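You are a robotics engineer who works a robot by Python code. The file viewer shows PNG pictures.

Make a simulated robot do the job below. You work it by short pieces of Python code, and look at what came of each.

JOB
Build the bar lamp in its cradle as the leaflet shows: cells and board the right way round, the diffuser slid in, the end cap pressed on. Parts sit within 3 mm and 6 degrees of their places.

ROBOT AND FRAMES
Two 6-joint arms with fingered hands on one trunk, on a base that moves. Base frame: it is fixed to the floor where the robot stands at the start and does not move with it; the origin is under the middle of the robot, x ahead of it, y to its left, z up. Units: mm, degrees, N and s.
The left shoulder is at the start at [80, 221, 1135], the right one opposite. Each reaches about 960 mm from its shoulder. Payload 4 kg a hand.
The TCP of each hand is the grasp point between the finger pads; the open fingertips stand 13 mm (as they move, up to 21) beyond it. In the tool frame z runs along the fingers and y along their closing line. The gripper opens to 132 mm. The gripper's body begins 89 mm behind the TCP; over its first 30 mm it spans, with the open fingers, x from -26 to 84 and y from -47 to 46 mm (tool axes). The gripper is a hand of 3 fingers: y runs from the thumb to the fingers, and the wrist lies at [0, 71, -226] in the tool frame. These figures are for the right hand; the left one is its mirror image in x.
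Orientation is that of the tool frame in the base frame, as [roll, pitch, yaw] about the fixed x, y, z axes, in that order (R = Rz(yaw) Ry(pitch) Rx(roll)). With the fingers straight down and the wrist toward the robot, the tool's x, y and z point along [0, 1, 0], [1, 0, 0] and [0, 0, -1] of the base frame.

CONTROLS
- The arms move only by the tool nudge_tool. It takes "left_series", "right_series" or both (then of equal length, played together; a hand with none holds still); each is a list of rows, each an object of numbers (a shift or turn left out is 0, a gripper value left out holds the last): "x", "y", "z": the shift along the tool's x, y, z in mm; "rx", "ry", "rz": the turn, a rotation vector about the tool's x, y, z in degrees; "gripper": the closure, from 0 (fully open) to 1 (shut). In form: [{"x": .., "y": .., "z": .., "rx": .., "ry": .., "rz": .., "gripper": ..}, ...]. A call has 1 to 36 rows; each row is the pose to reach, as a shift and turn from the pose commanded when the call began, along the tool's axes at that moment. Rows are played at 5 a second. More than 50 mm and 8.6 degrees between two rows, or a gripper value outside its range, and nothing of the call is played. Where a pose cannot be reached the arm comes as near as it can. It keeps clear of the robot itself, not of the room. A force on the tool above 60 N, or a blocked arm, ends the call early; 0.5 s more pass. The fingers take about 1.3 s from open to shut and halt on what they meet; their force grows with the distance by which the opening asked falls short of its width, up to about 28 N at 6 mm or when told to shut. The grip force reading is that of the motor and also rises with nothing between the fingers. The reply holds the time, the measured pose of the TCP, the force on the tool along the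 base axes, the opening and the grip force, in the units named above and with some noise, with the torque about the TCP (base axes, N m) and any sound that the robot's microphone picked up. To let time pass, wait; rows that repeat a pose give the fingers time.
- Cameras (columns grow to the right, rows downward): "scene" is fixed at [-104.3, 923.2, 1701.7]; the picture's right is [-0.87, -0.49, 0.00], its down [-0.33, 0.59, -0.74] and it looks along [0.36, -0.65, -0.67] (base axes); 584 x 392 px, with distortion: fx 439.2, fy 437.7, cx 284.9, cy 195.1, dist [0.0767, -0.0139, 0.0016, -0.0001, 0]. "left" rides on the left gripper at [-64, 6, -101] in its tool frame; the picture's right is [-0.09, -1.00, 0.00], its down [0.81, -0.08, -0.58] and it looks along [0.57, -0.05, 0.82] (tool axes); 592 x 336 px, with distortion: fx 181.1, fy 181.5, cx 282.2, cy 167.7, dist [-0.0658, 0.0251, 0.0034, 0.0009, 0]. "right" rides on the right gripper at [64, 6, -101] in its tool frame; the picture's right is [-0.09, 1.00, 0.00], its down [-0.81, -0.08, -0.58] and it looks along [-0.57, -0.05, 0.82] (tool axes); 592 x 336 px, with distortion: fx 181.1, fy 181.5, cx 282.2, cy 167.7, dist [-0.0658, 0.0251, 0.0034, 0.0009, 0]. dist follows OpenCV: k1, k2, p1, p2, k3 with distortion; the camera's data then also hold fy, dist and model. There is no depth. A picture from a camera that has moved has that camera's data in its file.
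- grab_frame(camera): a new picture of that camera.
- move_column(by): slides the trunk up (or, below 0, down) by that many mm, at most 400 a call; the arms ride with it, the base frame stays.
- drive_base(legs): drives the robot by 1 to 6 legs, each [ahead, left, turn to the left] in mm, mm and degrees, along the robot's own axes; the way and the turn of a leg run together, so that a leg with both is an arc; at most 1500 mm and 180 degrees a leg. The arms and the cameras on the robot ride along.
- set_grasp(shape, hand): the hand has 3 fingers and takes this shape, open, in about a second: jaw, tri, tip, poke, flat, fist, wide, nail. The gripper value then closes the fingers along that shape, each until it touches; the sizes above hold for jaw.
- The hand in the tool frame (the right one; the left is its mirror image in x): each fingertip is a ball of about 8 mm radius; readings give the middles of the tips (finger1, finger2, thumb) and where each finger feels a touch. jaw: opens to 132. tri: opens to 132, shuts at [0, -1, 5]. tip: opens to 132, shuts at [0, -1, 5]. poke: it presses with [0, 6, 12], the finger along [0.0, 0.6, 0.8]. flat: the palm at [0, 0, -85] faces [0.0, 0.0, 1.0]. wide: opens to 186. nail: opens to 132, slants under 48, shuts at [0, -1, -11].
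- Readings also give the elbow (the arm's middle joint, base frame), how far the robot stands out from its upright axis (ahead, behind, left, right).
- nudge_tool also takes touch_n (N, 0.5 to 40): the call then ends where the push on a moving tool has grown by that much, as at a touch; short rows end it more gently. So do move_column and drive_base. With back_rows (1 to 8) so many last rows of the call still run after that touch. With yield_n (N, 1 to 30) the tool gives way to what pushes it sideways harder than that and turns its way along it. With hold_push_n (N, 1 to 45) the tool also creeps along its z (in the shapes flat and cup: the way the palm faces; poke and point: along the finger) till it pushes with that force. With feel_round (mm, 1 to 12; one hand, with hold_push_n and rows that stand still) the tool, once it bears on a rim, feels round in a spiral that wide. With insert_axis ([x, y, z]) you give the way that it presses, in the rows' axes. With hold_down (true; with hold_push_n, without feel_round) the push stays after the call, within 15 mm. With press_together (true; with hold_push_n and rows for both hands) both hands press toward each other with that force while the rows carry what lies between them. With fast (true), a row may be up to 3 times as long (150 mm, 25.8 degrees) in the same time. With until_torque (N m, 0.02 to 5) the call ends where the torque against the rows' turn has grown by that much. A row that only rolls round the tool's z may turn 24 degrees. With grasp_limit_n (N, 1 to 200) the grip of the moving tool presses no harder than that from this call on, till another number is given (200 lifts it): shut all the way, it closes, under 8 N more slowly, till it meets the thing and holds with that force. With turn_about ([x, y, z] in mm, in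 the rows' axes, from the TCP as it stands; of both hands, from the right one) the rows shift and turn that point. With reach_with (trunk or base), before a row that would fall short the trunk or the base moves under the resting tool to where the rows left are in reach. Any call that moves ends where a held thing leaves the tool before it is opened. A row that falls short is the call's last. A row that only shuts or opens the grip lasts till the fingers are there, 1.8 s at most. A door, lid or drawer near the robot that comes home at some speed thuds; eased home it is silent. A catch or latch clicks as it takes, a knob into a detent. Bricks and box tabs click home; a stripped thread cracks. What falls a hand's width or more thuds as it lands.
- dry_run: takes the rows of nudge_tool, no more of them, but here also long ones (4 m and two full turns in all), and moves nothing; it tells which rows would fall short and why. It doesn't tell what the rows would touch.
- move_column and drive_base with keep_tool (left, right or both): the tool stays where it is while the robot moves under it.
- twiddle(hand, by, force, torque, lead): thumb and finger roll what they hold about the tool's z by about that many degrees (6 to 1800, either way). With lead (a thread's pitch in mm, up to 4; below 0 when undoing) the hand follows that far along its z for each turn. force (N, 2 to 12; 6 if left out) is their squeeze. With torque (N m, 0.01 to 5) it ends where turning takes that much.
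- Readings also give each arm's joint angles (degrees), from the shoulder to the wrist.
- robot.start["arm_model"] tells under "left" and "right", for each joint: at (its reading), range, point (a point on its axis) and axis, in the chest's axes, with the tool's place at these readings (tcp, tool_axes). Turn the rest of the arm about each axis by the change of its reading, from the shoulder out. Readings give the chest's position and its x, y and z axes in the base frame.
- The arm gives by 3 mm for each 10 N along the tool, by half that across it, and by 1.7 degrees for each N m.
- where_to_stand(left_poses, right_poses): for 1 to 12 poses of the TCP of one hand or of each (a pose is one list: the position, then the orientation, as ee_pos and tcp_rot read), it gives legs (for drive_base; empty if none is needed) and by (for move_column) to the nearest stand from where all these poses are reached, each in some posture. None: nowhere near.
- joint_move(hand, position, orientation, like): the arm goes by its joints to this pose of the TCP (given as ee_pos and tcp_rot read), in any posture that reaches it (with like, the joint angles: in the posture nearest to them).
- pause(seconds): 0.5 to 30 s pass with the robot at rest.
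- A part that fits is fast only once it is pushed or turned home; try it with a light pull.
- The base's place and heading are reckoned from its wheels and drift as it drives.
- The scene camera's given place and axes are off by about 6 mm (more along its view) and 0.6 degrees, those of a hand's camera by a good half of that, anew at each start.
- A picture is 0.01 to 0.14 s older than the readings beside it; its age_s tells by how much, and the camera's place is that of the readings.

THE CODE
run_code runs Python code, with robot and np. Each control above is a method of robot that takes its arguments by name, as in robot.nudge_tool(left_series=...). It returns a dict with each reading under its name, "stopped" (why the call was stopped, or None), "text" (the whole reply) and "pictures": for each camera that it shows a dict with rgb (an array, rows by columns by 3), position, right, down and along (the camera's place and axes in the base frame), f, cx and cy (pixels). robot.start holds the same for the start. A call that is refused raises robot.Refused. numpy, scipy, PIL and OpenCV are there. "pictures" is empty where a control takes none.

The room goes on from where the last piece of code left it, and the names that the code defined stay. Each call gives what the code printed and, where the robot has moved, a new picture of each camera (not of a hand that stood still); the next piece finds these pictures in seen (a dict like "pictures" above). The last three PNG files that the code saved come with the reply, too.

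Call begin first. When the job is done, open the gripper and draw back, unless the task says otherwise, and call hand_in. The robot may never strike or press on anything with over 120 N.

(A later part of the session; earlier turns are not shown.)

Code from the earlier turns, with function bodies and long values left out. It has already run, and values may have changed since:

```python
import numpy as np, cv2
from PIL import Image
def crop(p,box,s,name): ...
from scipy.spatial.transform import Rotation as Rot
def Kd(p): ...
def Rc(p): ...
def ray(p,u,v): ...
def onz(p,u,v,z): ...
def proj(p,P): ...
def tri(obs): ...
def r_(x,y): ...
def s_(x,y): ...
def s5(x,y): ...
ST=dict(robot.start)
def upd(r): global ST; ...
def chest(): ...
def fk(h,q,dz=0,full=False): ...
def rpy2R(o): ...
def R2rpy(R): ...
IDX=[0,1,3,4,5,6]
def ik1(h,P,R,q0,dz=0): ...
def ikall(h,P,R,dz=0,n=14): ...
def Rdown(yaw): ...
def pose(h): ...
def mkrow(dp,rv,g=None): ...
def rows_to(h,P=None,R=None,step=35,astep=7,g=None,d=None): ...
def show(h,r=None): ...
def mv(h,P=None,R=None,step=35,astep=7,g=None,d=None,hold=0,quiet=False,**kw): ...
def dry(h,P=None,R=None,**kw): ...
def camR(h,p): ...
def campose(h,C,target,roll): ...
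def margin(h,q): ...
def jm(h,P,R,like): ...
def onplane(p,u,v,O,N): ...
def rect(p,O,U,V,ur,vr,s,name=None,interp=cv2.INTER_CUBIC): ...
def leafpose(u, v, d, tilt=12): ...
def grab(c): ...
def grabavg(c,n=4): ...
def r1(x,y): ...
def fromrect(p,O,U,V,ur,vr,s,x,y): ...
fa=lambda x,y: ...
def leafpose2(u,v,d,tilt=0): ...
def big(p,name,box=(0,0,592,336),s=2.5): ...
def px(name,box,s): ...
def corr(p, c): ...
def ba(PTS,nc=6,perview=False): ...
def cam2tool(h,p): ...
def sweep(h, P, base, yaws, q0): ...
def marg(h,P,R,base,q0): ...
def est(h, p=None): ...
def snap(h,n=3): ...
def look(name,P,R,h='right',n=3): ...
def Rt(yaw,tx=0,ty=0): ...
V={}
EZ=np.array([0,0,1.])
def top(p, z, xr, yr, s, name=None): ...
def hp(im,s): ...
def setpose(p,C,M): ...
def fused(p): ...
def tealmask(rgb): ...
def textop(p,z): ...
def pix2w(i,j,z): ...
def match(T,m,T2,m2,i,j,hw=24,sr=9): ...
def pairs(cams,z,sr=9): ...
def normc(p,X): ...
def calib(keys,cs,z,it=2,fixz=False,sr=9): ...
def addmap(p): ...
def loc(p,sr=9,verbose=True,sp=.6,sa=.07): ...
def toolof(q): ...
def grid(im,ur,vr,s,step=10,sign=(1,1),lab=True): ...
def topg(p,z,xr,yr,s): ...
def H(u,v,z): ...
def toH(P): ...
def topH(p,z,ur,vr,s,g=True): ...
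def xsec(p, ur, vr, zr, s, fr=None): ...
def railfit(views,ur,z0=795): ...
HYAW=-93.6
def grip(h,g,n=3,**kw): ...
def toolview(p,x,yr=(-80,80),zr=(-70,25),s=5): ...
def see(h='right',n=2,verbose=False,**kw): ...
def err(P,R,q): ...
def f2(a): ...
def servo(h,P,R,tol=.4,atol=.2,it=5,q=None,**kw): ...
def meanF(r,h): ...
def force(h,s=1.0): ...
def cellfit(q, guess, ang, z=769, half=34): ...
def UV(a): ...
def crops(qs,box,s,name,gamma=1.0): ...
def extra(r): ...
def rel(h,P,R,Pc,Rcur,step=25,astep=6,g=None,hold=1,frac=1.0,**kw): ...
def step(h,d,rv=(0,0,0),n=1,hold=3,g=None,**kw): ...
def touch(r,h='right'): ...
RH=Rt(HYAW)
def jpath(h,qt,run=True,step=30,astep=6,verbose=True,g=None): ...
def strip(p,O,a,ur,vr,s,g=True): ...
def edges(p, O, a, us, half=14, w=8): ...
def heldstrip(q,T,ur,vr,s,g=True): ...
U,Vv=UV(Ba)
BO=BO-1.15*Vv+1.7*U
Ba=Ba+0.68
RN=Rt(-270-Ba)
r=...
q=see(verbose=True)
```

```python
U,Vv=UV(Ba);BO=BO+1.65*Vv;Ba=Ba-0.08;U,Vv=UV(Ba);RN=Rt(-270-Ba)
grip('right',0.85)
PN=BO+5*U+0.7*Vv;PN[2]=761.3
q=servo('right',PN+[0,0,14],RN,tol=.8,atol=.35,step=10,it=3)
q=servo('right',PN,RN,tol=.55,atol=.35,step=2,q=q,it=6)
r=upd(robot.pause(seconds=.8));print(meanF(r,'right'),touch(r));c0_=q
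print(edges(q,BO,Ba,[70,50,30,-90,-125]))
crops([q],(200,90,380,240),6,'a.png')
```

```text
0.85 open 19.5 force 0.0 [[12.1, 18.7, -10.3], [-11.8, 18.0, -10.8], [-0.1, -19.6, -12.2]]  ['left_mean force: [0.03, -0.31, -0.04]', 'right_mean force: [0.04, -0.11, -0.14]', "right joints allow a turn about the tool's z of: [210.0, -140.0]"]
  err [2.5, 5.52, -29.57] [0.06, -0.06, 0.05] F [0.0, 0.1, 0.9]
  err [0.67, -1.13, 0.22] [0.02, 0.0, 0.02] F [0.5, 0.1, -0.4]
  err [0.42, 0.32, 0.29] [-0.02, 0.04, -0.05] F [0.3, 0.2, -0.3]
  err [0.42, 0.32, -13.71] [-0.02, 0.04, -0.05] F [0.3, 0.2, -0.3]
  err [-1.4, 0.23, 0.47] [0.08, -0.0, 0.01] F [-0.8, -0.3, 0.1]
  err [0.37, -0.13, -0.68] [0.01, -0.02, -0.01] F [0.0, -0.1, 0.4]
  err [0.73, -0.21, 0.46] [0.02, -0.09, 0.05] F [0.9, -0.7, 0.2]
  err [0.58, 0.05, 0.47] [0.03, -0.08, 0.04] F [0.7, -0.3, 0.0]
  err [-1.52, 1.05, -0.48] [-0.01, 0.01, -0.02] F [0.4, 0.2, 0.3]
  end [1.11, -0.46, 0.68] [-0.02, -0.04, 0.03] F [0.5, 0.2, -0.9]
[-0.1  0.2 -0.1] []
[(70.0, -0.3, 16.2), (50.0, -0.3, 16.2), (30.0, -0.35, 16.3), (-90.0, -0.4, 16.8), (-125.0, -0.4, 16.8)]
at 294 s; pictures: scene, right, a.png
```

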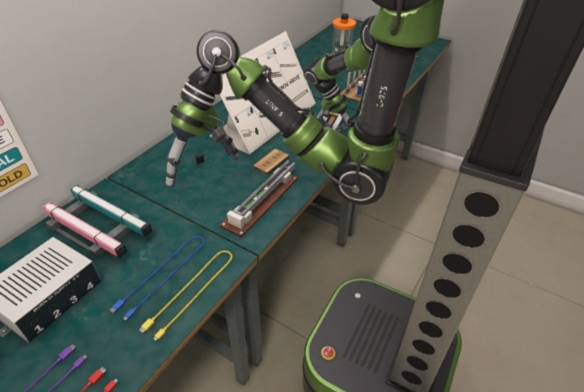

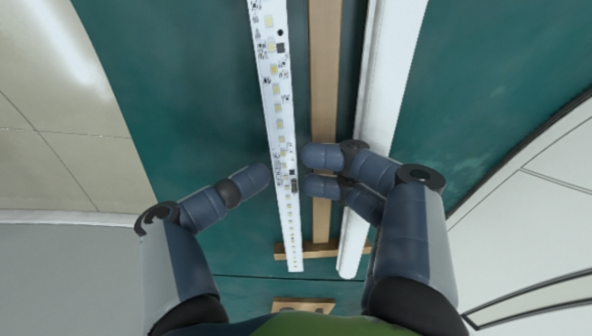

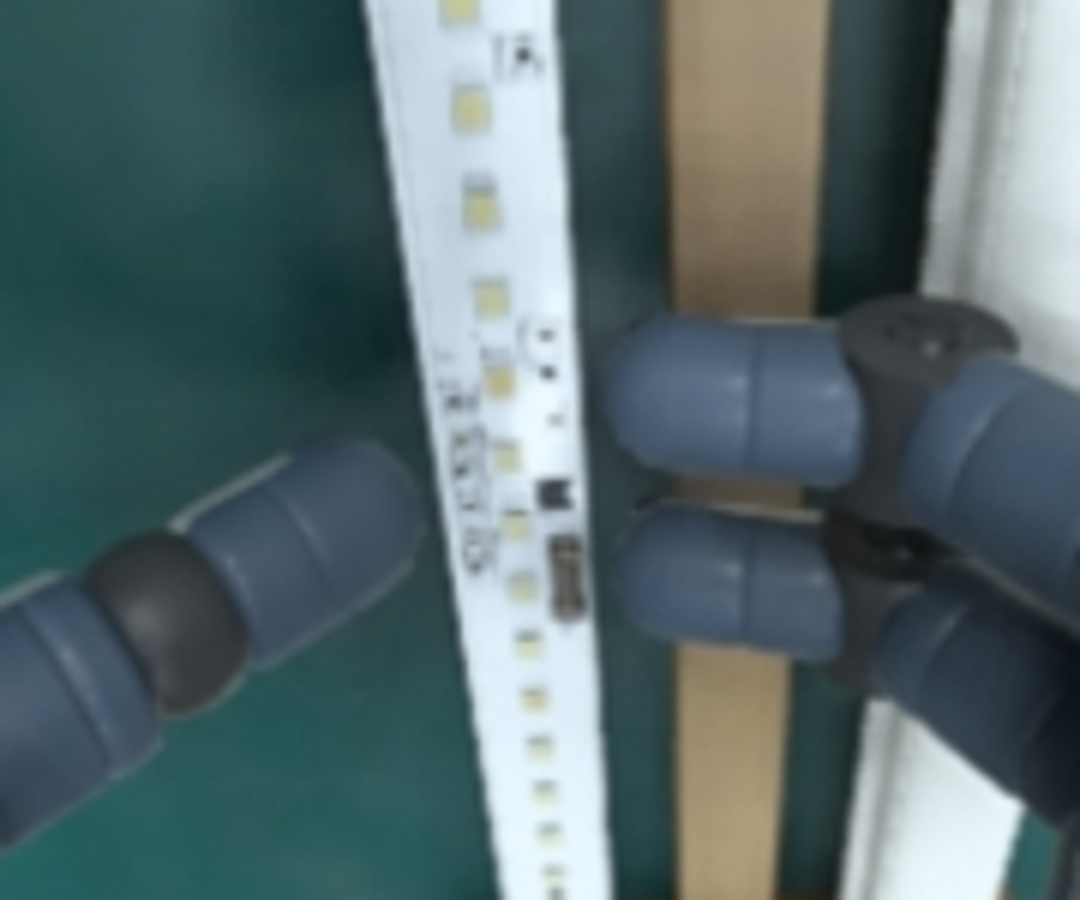

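```python
r=grip('right',1.0,n=8,grasp_limit_n=5)
c1=see();print(f2(c1['tool'][0]),force('right'))
print(edges(c1,BO,Ba,[70,50,30,-90,-125]))
crops([c0_,c1],(220,100,350,230),6,'a.png')
Image.fromarray(strip(c1,BO,Ba,(-150,100),(-15,15),7)).save('b.png')
```

```text
1.0 open 7.0 force 4.8 [[12.1, 11.7, -10.6], [-12.4, 10.5, -11.2], [0.5, -13.0, -11.9]]  ['left_mean force: [0.05, 0.15, -0.08]', 'right_mean force: [-0.23, 0.06, 1.25]', 'right_touch: [[13.1, 5.8, -2.7], [-10.1, 5.5, -5.9], [0.0, -11.3, -2.6]]', "right joints allow a turn about the tool's z of: [210.0, -130.0]"]
[416.12, -353.05, 761.65] [-0.1  0.1  1.8]
[(70.0, -1.6, 16.2), (50.0, -1.7, 16.2), (30.0, -1.8, 16.2), (-90.0, -2.45, 16.7), (-125.0, -2.75, 16.7)]
at 298 s; pictures: scene, right, a.png, b.png
```

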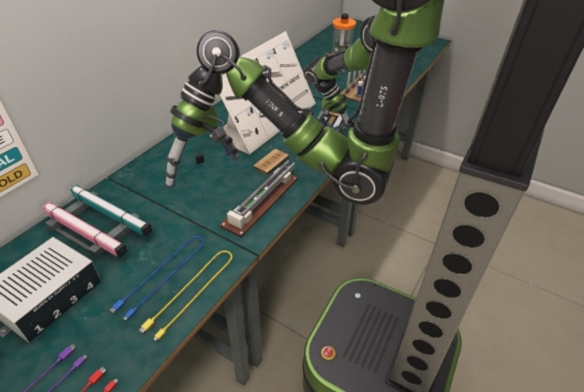

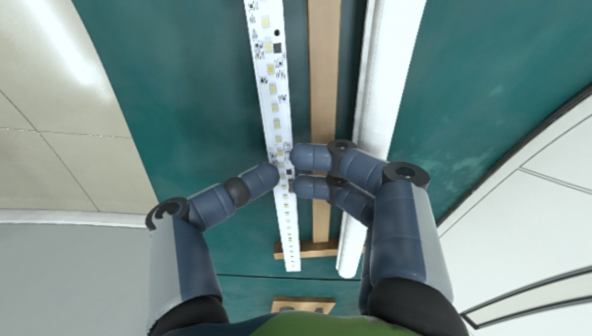

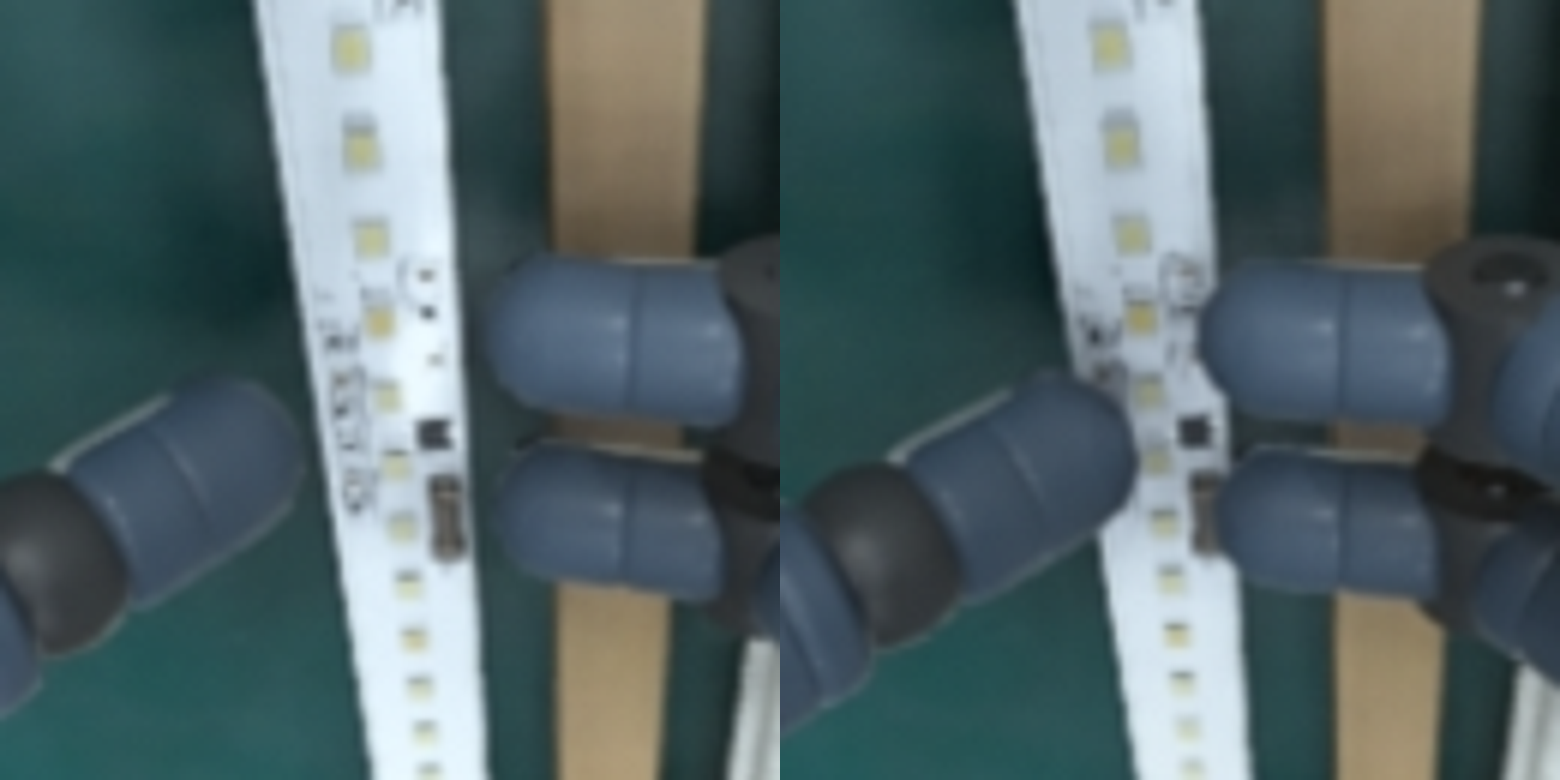

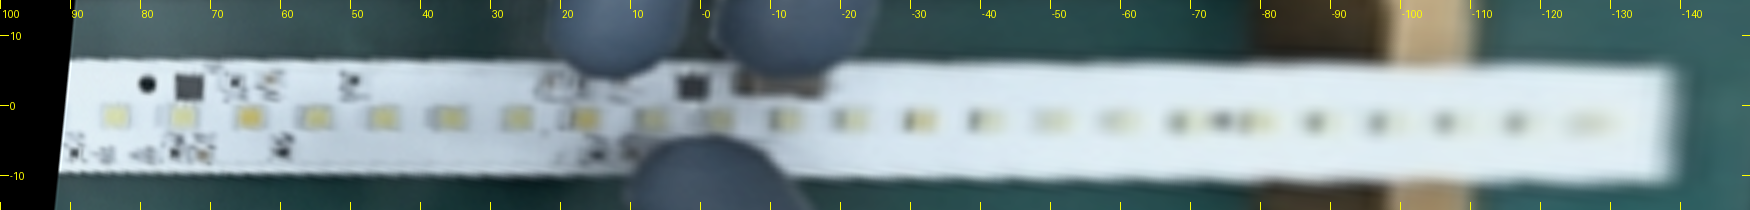

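```python
U,Vv=UV(Ba)
Bg_O=BO-1.97*Vv;Bg_a=Ba+np.degrees(0.0058)
Ug,Vg=UV(Bg_a);Pt,Rt_=c1['tool']
BT=(Rt_.T@(Bg_O-Pt),Rt_.T@np.array([Ug,Vg,EZ]).T)
print(f2(BT[0]),np.round(BT[1],4).tolist())
r=step('right',[0,0,8],n=4);c2=see();print(touch(r),ST['right_fingertips']);show('right')
r=upd(robot.pause(seconds=4));c3=see();print(touch(r),ST['right_fingertips'],meanF(r,'right'))
Image.fromarray(np.vstack([heldstrip(q,BT,(-150,100),(-15,15),7) for q in (c1,c2,c3)])).save('a.png')
```

```text
[-5.18, -2.13, -3.95] [[1.0, -0.0063, 0.0], [0.0063, 1.0, -0.0013], [0.0, -0.0013, -1.0]]
['right_touch: [[10.5, 5.3, -2.6], [-12.4, 4.9, -4.9], [0.0, -9.9, -1.1]]'] [[11.9, 10.6, -11.2], [-12.4, 10.5, -11.2], [-0.3, -12.2, -12.3]]
right pos [416.0, -355.1, 770.4] rot [180.0, -0.1, 97.4] F [-0.2, 0.9, 0.0] T [-0.02, 0.0, -0.01] open 5.6 grip 5.0 q [23.7, 22.0, 0.0, 38.1, -19.5, -95.4, -26.8] 
['right_touch: [[11.5, 5.2, -2.6], [-13.1, 4.9, -5.0], [-1.3, -10.0, -1.2]]'] [[12.2, 10.2, -10.1], [-11.8, 10.7, -10.1], [-0.3, -12.2, -12.3]] [ 0.   0.1 -0. ]
at 303 s; pictures: scene, right, a.png
```

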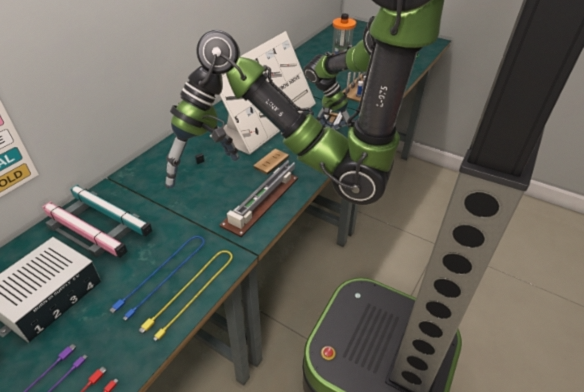

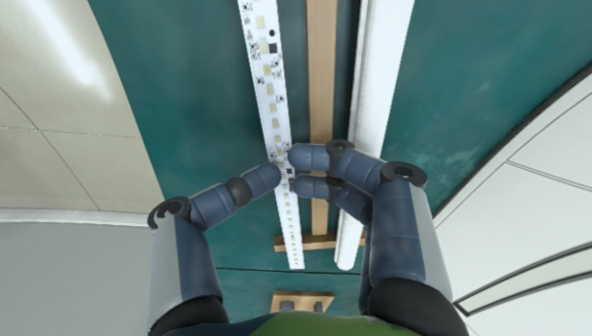

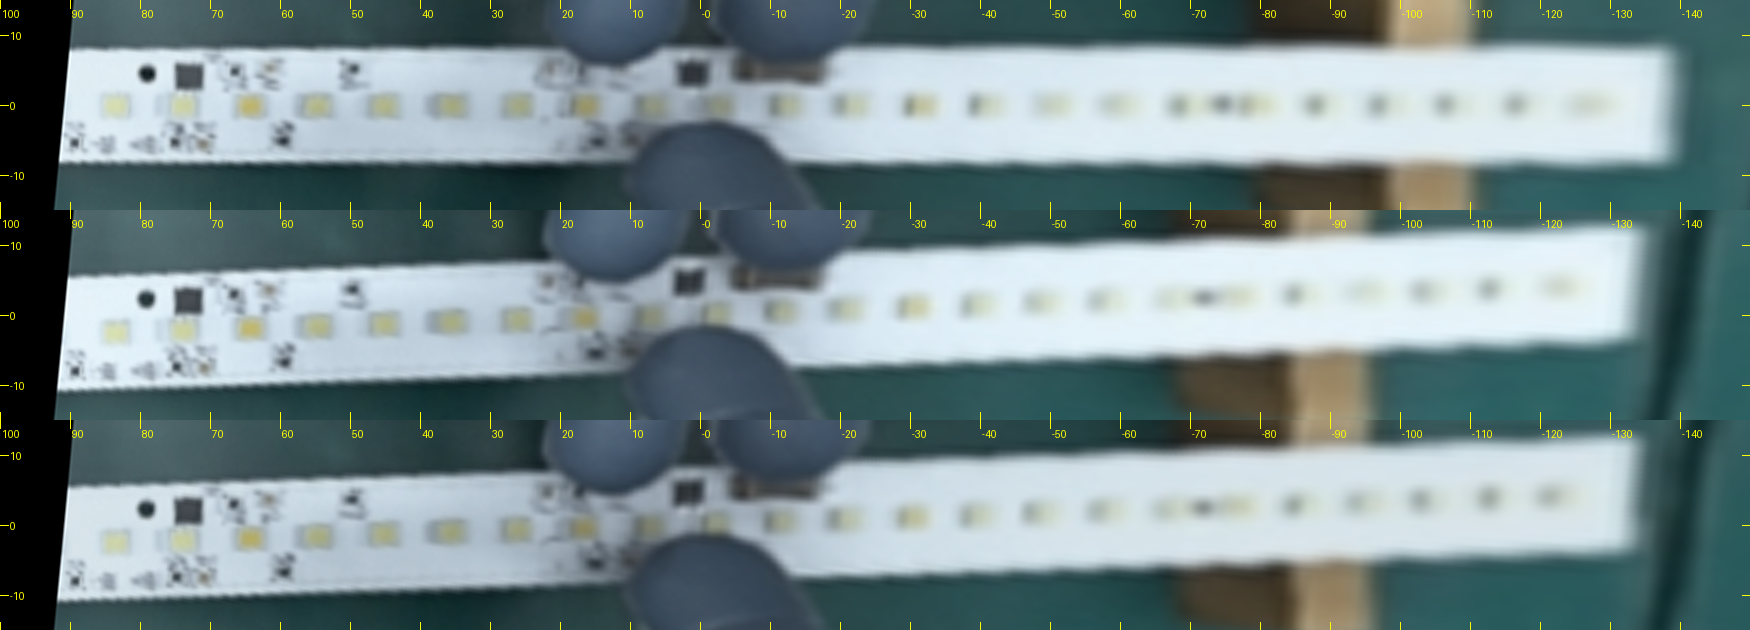

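```python
c,_=chest();print(c,ST['trunk travel left (down, up)'])
WP=[([416,-355,815],-262.6),([420,-300,850],-225),([425,-200,860],-180),([440,-60,860],-135),(H(140,0,850),HYAW)]
q0=ST['right_joint angles']
for (Pa,ya),(Pb_,yb) in zip(WP,WP[1:]):
    o=[]
    for t in np.linspace(0,1,5):
        P=np.array(Pa)*(1-t)+np.array(Pb_)*t;m,q0=marg('right',P,Rt(ya*(1-t)+yb*t),(c[0],c[1],c[2]+30),q0);o.append(m)
    print(o,q0)
print(marg('right',H(140,0,795),RH,(c[0],c[1],c[2]+30),q0),marg('right',H(140,0,795),RH,(c[0],c[1],1500),q0))
```

```text
[  -7.3   59.7 1534.7] [-786.0, 54.0]
[16, 14, 14, 15, 16] [ 12.5   7.7   0.   67.8 -33.3 -98.1 -55.6]
[16, 19, 22, 26, 30] [ -5.2  -1.6   0.   80.4 -40.  -84.7 -78.9]
[30, 33, 37, 41, 46] [-25.3  -1.9   0.   80.9 -40.5 -68.9 -98. ]
[46, 50, 56, 55, 47] [ -35.8    3.1    0.    73.4  -33.   -48.5 -124.6]
(55, array([ -35.8,    7.6,    0. ,   57.7,  -39.9,  -39.5, -115.1])) (46, array([ -35.8,    2.6,    0. ,   75.7,  -32.2,  -50.1, -125.9]))
at 303 s; pictures: none, as the robot has not moved
```

```python
r=step('right',[0,0,15],n=4,hold=0);upd(robot.move_column(by=30))
for P,yw in WP[1:3]:
    r=mv('right',P,Rt(yw),step=15,astep=3.5,quiet=True);print(touch(r),ST['right_opening'],ST['right_ee_pos'])
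    assert not r['stopped']
c4=see()
Image.fromarray(np.vstack([heldstrip(q,BT,(-150,100),(-15,15),7) for q in (c3,c4)])).save('a.png')
```

```text
['right_touch: [[11.5, 5.1, -3.2], [-14.1, 5.0, -3.1], [-1.0, -11.0, -2.3]]'] 4.5 [420.3, -299.3, 849.3]
right pos [422.6, -232.0, 857.5] rot [-180.0, 0.0, 165.2] F [0.1, -0.3, 0.5] T [-0.04, 0.0, 0.02] open 0.2 grip 5.2 q [0.4, 0.7, 0.0, 77.8, -38.6, -90.1, -71.6] STOP: stopped in row 11 (right hand): the held thing left the tool; the commanded pose is now the measured one
   > right joints allow a turn about the tool's z of: [70.0, -90.0]
   > stopped in row 11 (right hand): the held thing left the tool; the commanded pose is now the measured one
[] 0.2 [422.6, -232.0, 857.5]
Traceback (most recent call last):
  File "code68", line 5, in <module>
    assert not r['stopped']
           ^^^^^^^^^^^^^^^^
AssertionError
at 311 s; pictures: scene, right, left
```

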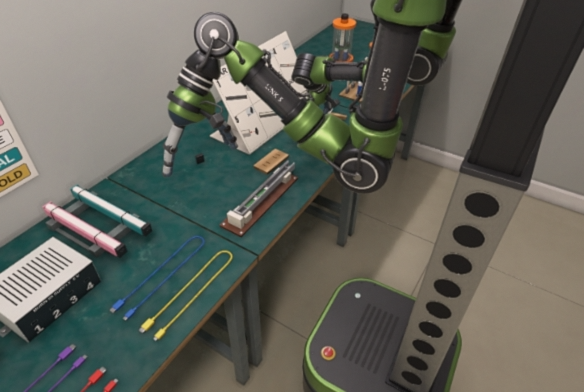

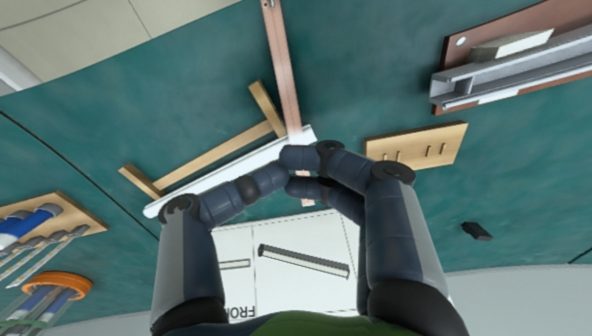

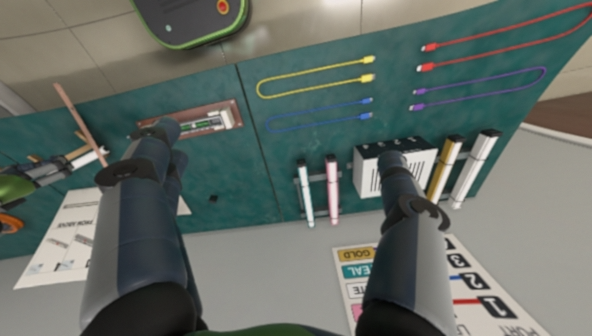

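```python
upd(robot.set_grasp(shape='jaw',hand='right'))
d1=see(verbose=True)
mv('right',[370,-230,870],Rt(-185),quiet=True);d2=see(verbose=True)
mv('right',[400,-140,870],Rt(-150),quiet=True);d3=see(verbose=True)
Image.fromarray(np.vstack([np.hstack([d1['rgb'],d2['rgb']]),np.hstack([d3['rgb'],grab('left')['rgb']])])).resize((1776,1008),Image.BICUBIC).save('a.png')
Image.fromarray(np.hstack([topg(q,770,(240,600),(-290,-160),3.5) for q in (d1,d2,d3)])).save('b.png')
```

```text
loc n 121 med 0.15 dpos [0.28, -0.31, -0.72] drot [-0.01, -0.05, -0.03]
loc n 108 med 0.22 dpos [0.05, -0.39, -0.27] drot [-0.03, 0.0, -0.05]
loc n 118 med 0.18 dpos [0.38, 0.01, -0.17] drot [0.0, -0.04, -0.03]
at 316 s; pictures: scene, right, a.png, b.png
```

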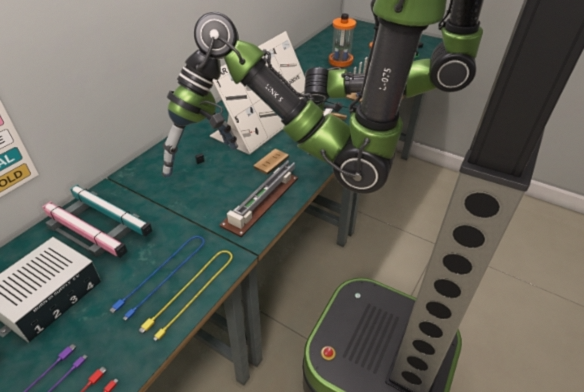

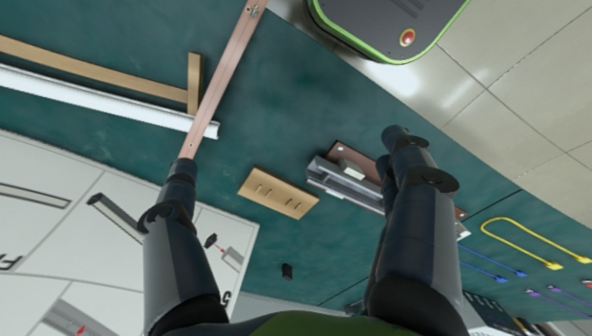

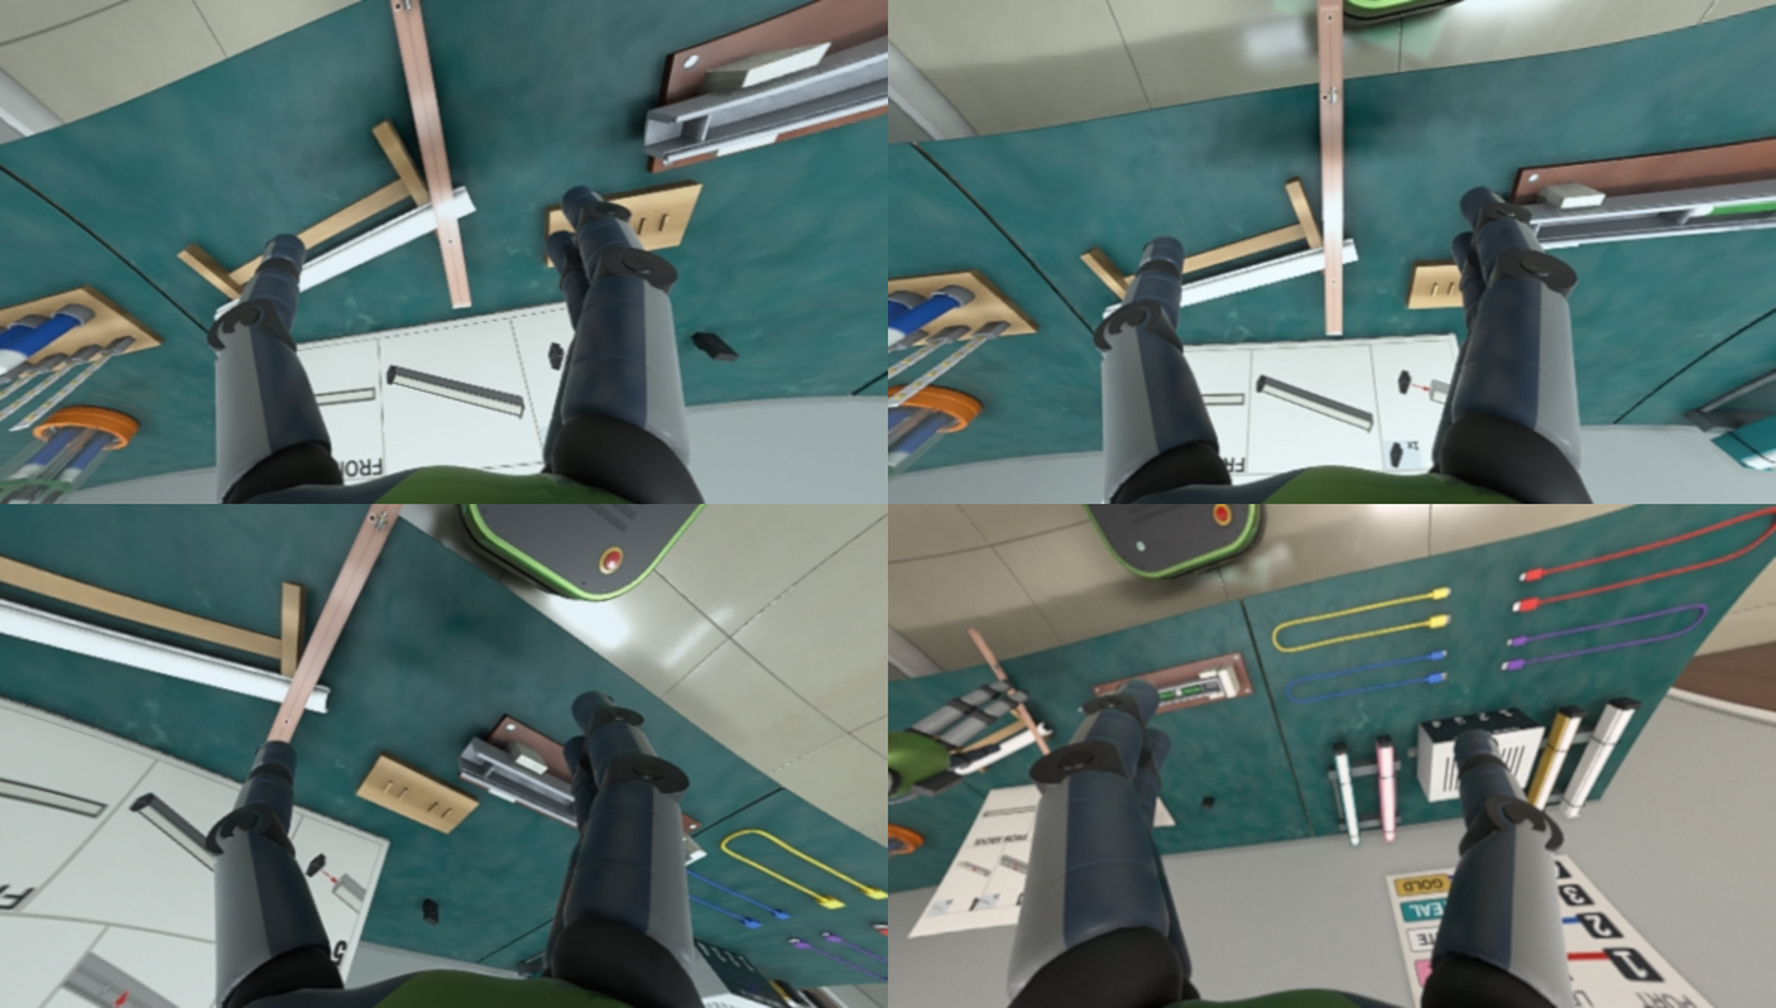

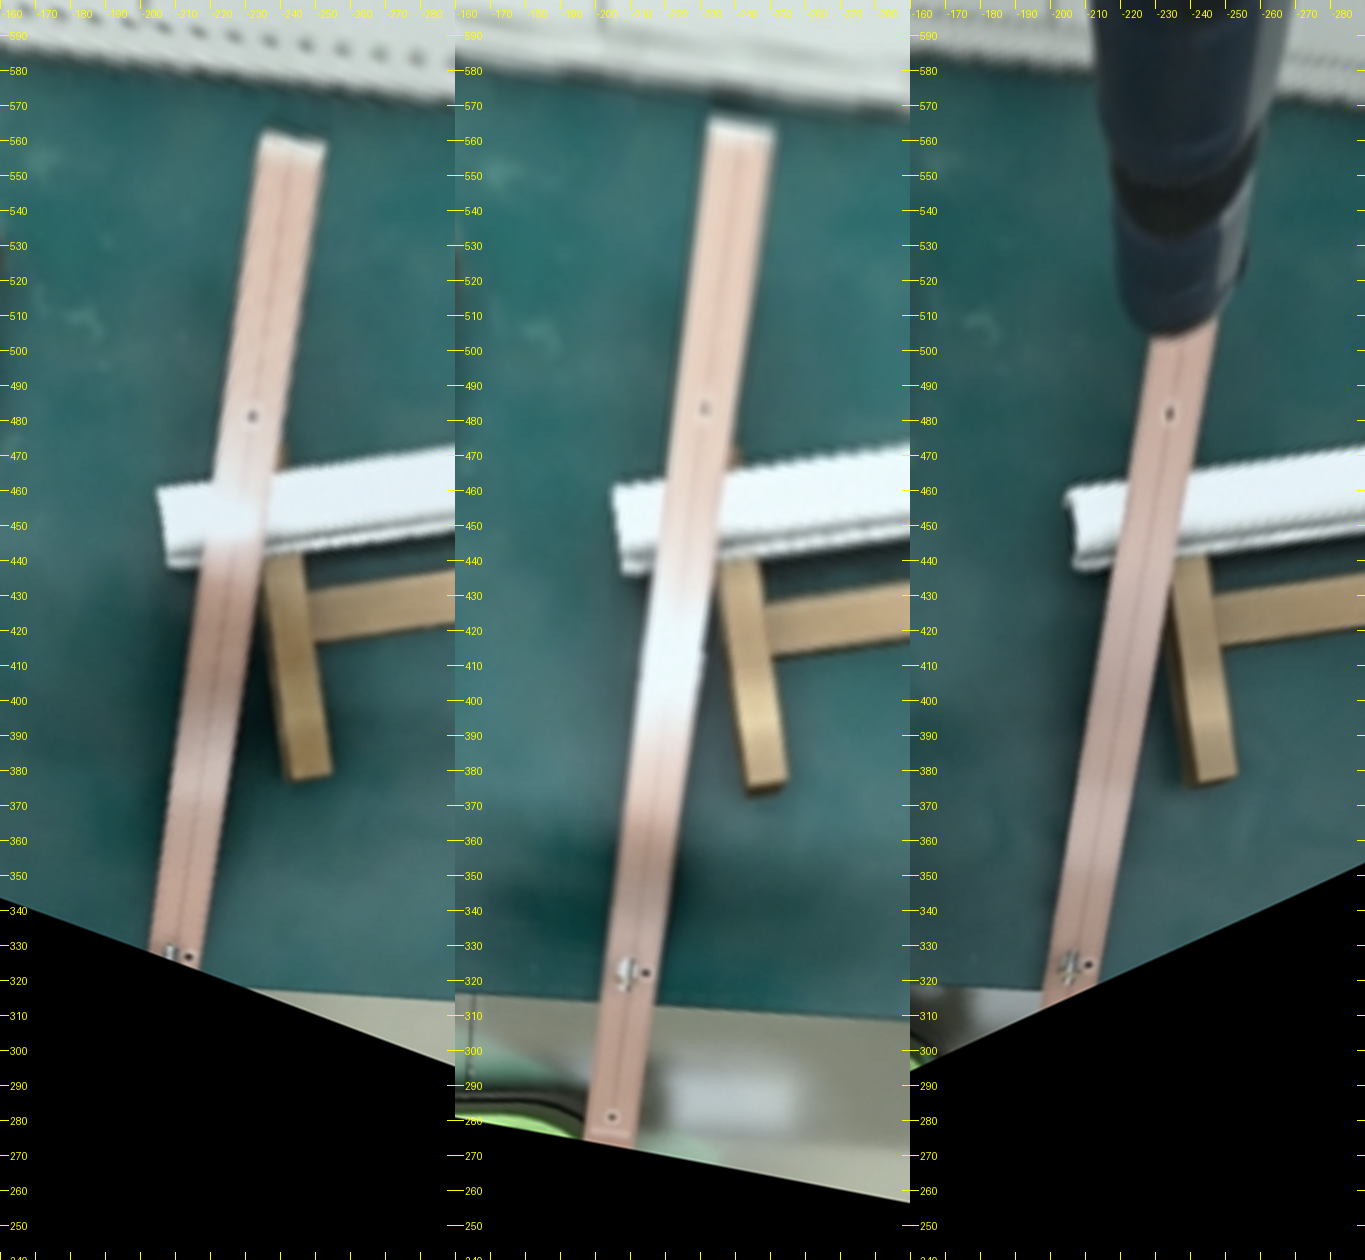

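```python
def ft(q,z,x_,y_): u,v=proj(q,[x_,y_,z])[0];return (q,u,v)
h2=tri([ft(d1,770,481.1,-232.1),ft(d2,770,483.5,-231.3),ft(d3,770,482,-234.2)]);h3=tri([ft(d1,770,326.7,-213.8),ft(d2,770,322.2,-214.4),ft(d3,770,324.5,-211.1)])
print(h2,h3,np.linalg.norm(h2[0]-h3[0]))
def Rx(a): return Rot.from_euler('x',a,degrees=True).as_matrix()
def Ry(a): return Rot.from_euler('y',a,degrees=True).as_matrix()
def Rz(a): return Rot.from_euler('z',a,degrees=True).as_matrix()
bu=(h3[0]+[0,4.4,0])-h2[0];bu/=np.linalg.norm(bu);print(f2(bu*100),h2[0]+bu*(147.5+74.3))
yy=EZ-bu*bu[2];yy/=np.linalg.norm(yy);RG0=np.array([bu,yy,np.cross(bu,yy)]).T
RG=RG0@Ry(-10);print(np.round(RG,2).tolist())
PG=h2[0]+bu*(125+74.3)-4*RG[:,2]
Rfin=Rt(HYAW,65)@Ry(-10);Pfin=H(-27,0,790);print(np.round(Rfin,2).tolist())
for base in [(-8,60,1400),(-150,-100,1300),(-150,-100,1400),(-200,-150,1300),(-200,-150,1380),(-120,-200,1350)]:
    o=[]
    q0=[20,0,0,90,-60,-70,-100]
    for P,R in [(PG,RG),(PG+[30,0,130],RG),([380,-200,900],Rt(-170)),([400,-150,880],Rt(-110,30)),(Pfin+[0,0,50],Rfin),(Pfin,Rfin)]:
        c,_=chest();sol=ikall('right',np.array(P)-(np.array(base)-c),R,n=6)
        o.append([s_.round().astype(int)[IDX].tolist() for s_ in sol])
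    print(base);[print('    ',a) for a in o]
```

```text
(array([ 473.9, -230.8,  781. ]), [array([ 0., -0.]), array([-0.1,  0.1]), array([ 0.1, -0.1])]) (array([ 323.7, -214.1,  753.3]), [array([-0.1, -0.3]), array([-0.1,  0.1]), array([0.1, 0.3])]) 153.65358716311988
[-97.41, 13.72, -17.96] [ 257.9 -200.4  741.2]
[[-0.94, -0.18, 0.31], [0.31, 0.03, 0.95], [-0.18, 0.98, 0.03]]
[[0.1, -0.42, 0.9], [-0.99, 0.03, 0.12], [-0.07, -0.91, -0.42]]
(-8, 60, 1400)
     [[64, -3, 60, -141, 95, 29], [64, -3, 60, 39, -95, -151]]
     [[59, -10, 92, -135, 110, 49], [59, -10, 92, 45, -110, -131]]
     [[-6, -10, 124, 138, 105, 71], [-6, -10, 124, -42, -105, -108]]
     [[-23, -31, 124, 121, 48, 66], [-23, -31, 124, -59, -48, -114]]
     []
     []
(-150, -100, 1300)
     [[20, -11, 88, -126, 77, 70], [20, -11, 88, 54, -77, -110]]
     [[18, -10, 109, -128, 89, 89], [18, -10, 109, 52, -89, -91]]
     []
     [[-37, 3, 112, -56, -71, -127], [-37, 3, 112, 124, 71, 53]]
     [[-34, -6, 94, -122, -34, -57], [-34, -6, 94, 58, 34, 123]]
     [[-34, -5, 83, 48, 39, 135]]
(-150, -100, 1400)
     [[20, -3, 60, -121, 67, 53], [20, -3, 60, 59, -67, -127]]
     [[18, -9, 90, -127, 79, 75], [18, -9, 90, 53, -79, -105]]
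     [[-23, 17, 92, -43, -113, -92], [-23, 17, 92, 137, 113, 88]]
     [[-37, 1, 98, -62, -63, -112], [-37, 1, 98, 118, 63, 68]]
     [[-34, -1, 71, 41, 46, 144]]
     [[-34, 4, 55, 36, 54, 153]]
(-200, -150, 1300)
     [[9, -6, 83, -125, 68, 77], [9, -6, 83, 55, -68, -103]]
     [[8, -4, 103, -130, 81, 95], [8, -4, 103, 50, -81, -85]]
     []
     [[-38, 14, 99, -58, -71, -124], [-38, 14, 99, 122, 71, 56]]
     [[-36, 4, 82, -122, -36, -57], [-36, 4, 82, 58, 36, 123]]
     [[-36, 7, 71, 49, 42, 135]]
(-200, -150, 1380)
     [[9, 1, 61, -119, 60, 62], [9, 0, 61, 61, -60, -118]]
     [[8, -4, 89, -128, 73, 85], [8, -4, 89, 52, -73, -95]]
     [[-26, 28, 79, -42, -113, -89], [-26, 28, 79, 138, 113, 91]]
     [[-38, 11, 88, -62, -64, -112], [-38, 11, 88, 118, 64, 68]]
     [[-36, 9, 63, 44, 46, 141]]
     [[-36, 15, 45, 38, 55, 151]]
(-120, -200, 1350)
     [[0, -15, 82, -121, 56, 72], [0, -15, 82, 59, -56, -108]]
     [[0, -17, 106, -130, 69, 93], [0, -17, 106, 50, -69, -87]]
     []
     [[-50, 8, 97, -65, -77, -112], [-50, 8, 97, 115, 77, 68]]
     [[-49, 2, 76, -120, -52, -57], [-49, 2, 76, 60, 52, 123]]
     [[-49, 6, 62, -126, -57, -47], [-49, 6, 62, 54, 57, 133]]
at 316 s; pictures: none, as the robot has not moved
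```

```python
mv('right',[400,-140,930],Rt(-160),quiet=True)
r=upd(robot.drive_base(legs=[[-140,0,0],[0,-200,0]])); print(r['stopped'],r['robot x, y, heading'],r['chest position'],r['chest axes'])
show('right');show('left')
q=see(verbose=True,sr=14,sp=3,sa=.3)
```

```text
None [-145.3, -133.6, 0.0] [-148.9, -136.2, 1564.6] [[1.0, -0.0003, -0.0011], [0.0003, 1.0, -0.0006], [0.0011, 0.0006, 1.0]]
right pos [257.9, -334.0, 928.1] rot [179.8, -0.2, -159.9] F [0.5, -0.7, 0.7] T [0.0, 0.0, -0.04] open 131.2 grip 0.0 q [-16.1, -9.9, 0.0, 100.5, -39.9, -88.0, -93.5] 
left pos [257.6, 194.0, 1150.2] rot [-180.0, 0.0, -19.9] F [0.5, -0.2, 0.9] T [-0.03, -0.01, -0.02] open 131.7 grip 0.1 q [8.0, -3.2, 0.0, 132.9, -35.9, -104.7, -135.2] 
loc n 55 med 0.28 dpos [1.41, -0.83, 0.09] drot [0.02, -0.08, 0.15]
at 321 s; pictures: scene, right, left
```

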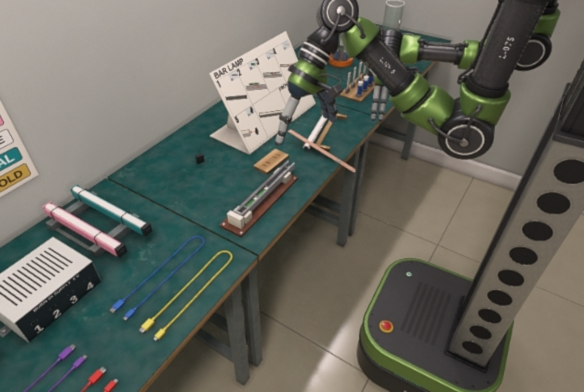

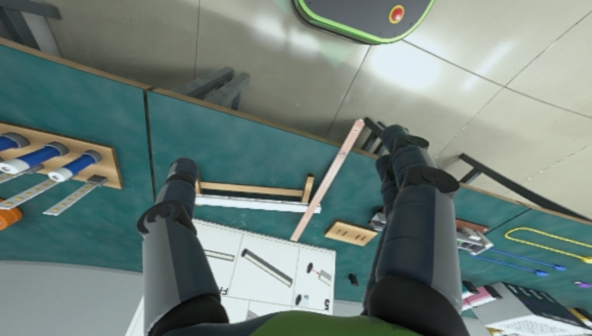

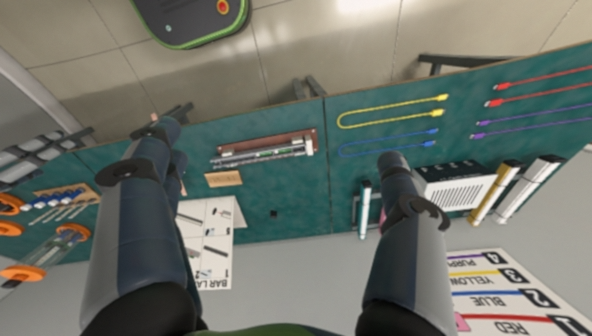

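```python
grip('right',0.7)
Ppre=PG-75*RG[:,2]+[-10,0,0]
qt,e=ik1('right',Ppre+[0,0,205],RG,[15,-5,0,70,55,-65,-115]);print(qt,e,Ppre)
T=jpath('right',qt,run=False)
r=jm('right',Ppre+[0,0,205],RG,qt)
```

```text
0.7 open 39.5 force 0.0 [[12.0, 28.3, 5.5], [-12.1, 28.0, 6.2], [0.6, -29.5, 3.7]]  ['left_mean force: [0.4, -0.22, 0.11]', 'right_mean force: [-0.1, 0.02, -0.17]', "right joints allow a turn about the tool's z of: [40.0, -60.0]"]
[  29.7   -9.5    0.    74.6   54.1  -77.9 -125.1] 2.951880824832367e-13 [ 245.6 -278.6  742.8]
n 18 path [[256.0, -337.0, 929.0], [234.0, -327.0, 902.0], [215.0, -314.0, 885.0], [202.0, -298.0, 876.0], [196.0, -282.0, 875.0], [196.0, -268.0, 882.0], [203.0, -260.0, 893.0], [215.0, -258.0, 910.0], [230.0, -264.0, 928.0], [246.0, -279.0, 948.0]]
plan [  29.7   -9.5    0.    74.6   54.1  -77.9 -125.1] 0.0
right pos [245.3, -278.3, 948.5] rot [88.4, 10.2, 161.8] F [-0.1, -0.2, -0.3] T [0.01, -0.02, -0.02] open 38.9 grip 0.0 q [29.9, -9.9, 0.0, 75.4, 53.8, -78.1, -124.8]
at 325 s; pictures: scene, right
```

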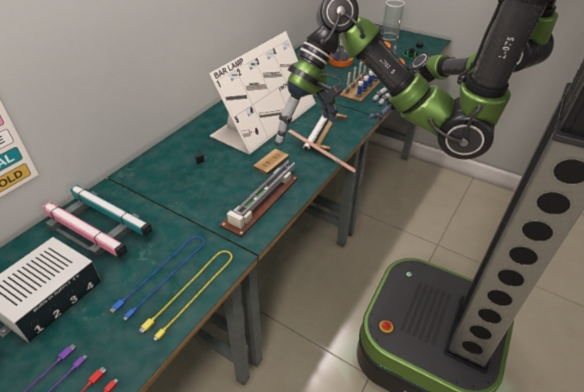

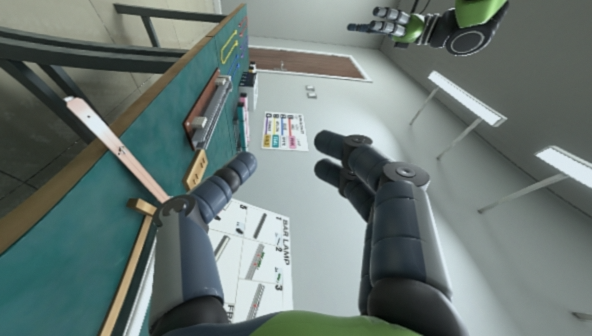

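```python
upd(robot.move_column(by=-130));show('right');show('left')
CALL=[([420,120,900],Rt(-30)),([440,60,870],Rt(-70)),([460,0,870],Rt(-85,0,15)),([450,-40,870],Rt(-45,0,-15)),([450,0,860],Rt(0)),([470,80,860],Rt(15,10,0)),([430,-20,900],Rt(-15,0,20)),([440,30,860],Rt(50,15,0))]
q=ST['left_joint angles'];ok=[]
for i,(P,R) in enumerate(CALL):
    q1,e=ik1('left',np.array(P,float),R,q);print(i,q1,round(e,1),round(margin('left',q1)))
    if e<1 and margin('left',q1)>4: q=q1;ok.append(i)
for i in ok:
    P,R=CALL[i];look('l%d'%i,P,R,'left')
ims=[V['l%d'%i]['rgb'] for i in ok]
while len(ims)%3: ims.append(ims[0]*0)
Image.fromarray(np.vstack([np.hstack(ims[i:i+3]) for i in range(0,len(ims),3)])).save('a.png')
```

```text
right pos [244.6, -278.0, 817.0] rot [88.4, 10.1, 161.7] F [-0.2, -0.7, -0.2] T [0.03, -0.03, 0.0] open 38.9 grip 0.1 q [29.9, -9.8, 0.0, 75.2, 53.8, -78.0, -124.9] 
left pos [256.6, 193.5, 1021.4] rot [-180.0, 0.0, -19.9] F [-0.4, -0.2, -0.4] T [0.02, 0.0, -0.04] open 131.7 grip 0.2 q [8.0, -3.2, 0.0, 132.8, -35.9, -104.7, -135.2] 
0 [  -3.5   12.     0.    92.7  -35.3  -85.2 -119.7] 0.0 30
1 [  -6.5   10.1    0.    90.1  -18.6  -64.5 -150.9] 0.0 21
2 [  -4.3   11.5    0.    87.     6.3  -56.7 -166.6] 0.0 5
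3 [ -23.1   28.7    0.    61.5  -42.2  -87.  -116.3] 0.0 28
4 [ -16.8   26.3    0.    65.   -38.9 -101.8  -77.8] 0.0 13
5 [ -11.1   34.5    0.    48.9  -45.4 -105.1  -67.5] 0.0 10
6 [-20.8   8.7   0.   94.7 -41.8 -88.7 -81.4] 0.0 26
7 [ -12.8   53.1    0.    12.1  -24.3 -114.1  -27.1] 3.7 1
left pos [420.4, 122.8, 898.4] rot [-180.0, -0.3, -30.0] F [0.1, -0.4, 1.2] T [0.02, 0.01, 0.03] open 131.7 grip 0.0 q [-3.0, 11.6, 0.0, 93.1, -35.1, -84.9, -119.9] 
left pos [438.3, 57.4, 868.6] rot [179.6, 0.3, -70.0] F [-0.3, -0.4, 0.5] T [0.01, -0.02, 0.0] open 131.7 grip 0.1 q [-6.8, 9.9, 0.0, 90.4, -18.7, -65.0, -150.8] 
left pos [462.0, -0.9, 872.9] rot [-179.8, -15.1, -85.3] F [0.4, -0.5, 0.7] T [-0.01, -0.01, 0.0] open 131.7 grip 0.1 q [-4.3, 11.4, 0.0, 87.6, 6.5, -56.9, -167.0] 
left pos [450.2, -40.8, 868.5] rot [-180.0, 14.9, -44.8] F [-0.5, -0.1, 0.3] T [0.01, 0.0, -0.02] open 131.7 grip 0.1 q [-23.0, 28.3, 0.0, 62.1, -42.1, -87.1, -116.2] 
left pos [448.7, -0.3, 859.6] rot [-179.8, 0.1, -0.2] F [-0.2, -0.3, -0.6] T [-0.01, 0.01, 0.01] open 131.7 grip 0.0 q [-16.8, 25.7, 0.0, 66.2, -39.1, -102.1, -78.5] 
left pos [467.7, 81.3, 859.4] rot [-170.0, -0.1, 14.7] F [0.4, 0.5, 0.1] T [0.01, -0.03, -0.02] open 131.7 grip 0.1 q [-11.0, 33.4, 0.0, 50.8, -45.7, -105.4, -68.1] 
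left pos [433.7, -20.2, 902.0] rot [179.9, -20.2, -14.7] F [-0.1, -0.4, -0.7] T [0.01, 0.04, 0.0] open 131.7 grip 0.0 q [-20.5, 9.1, 0.0, 94.8, -41.7, -88.8, -81.5]
at 344 s; pictures: scene, right, left, a.png
```

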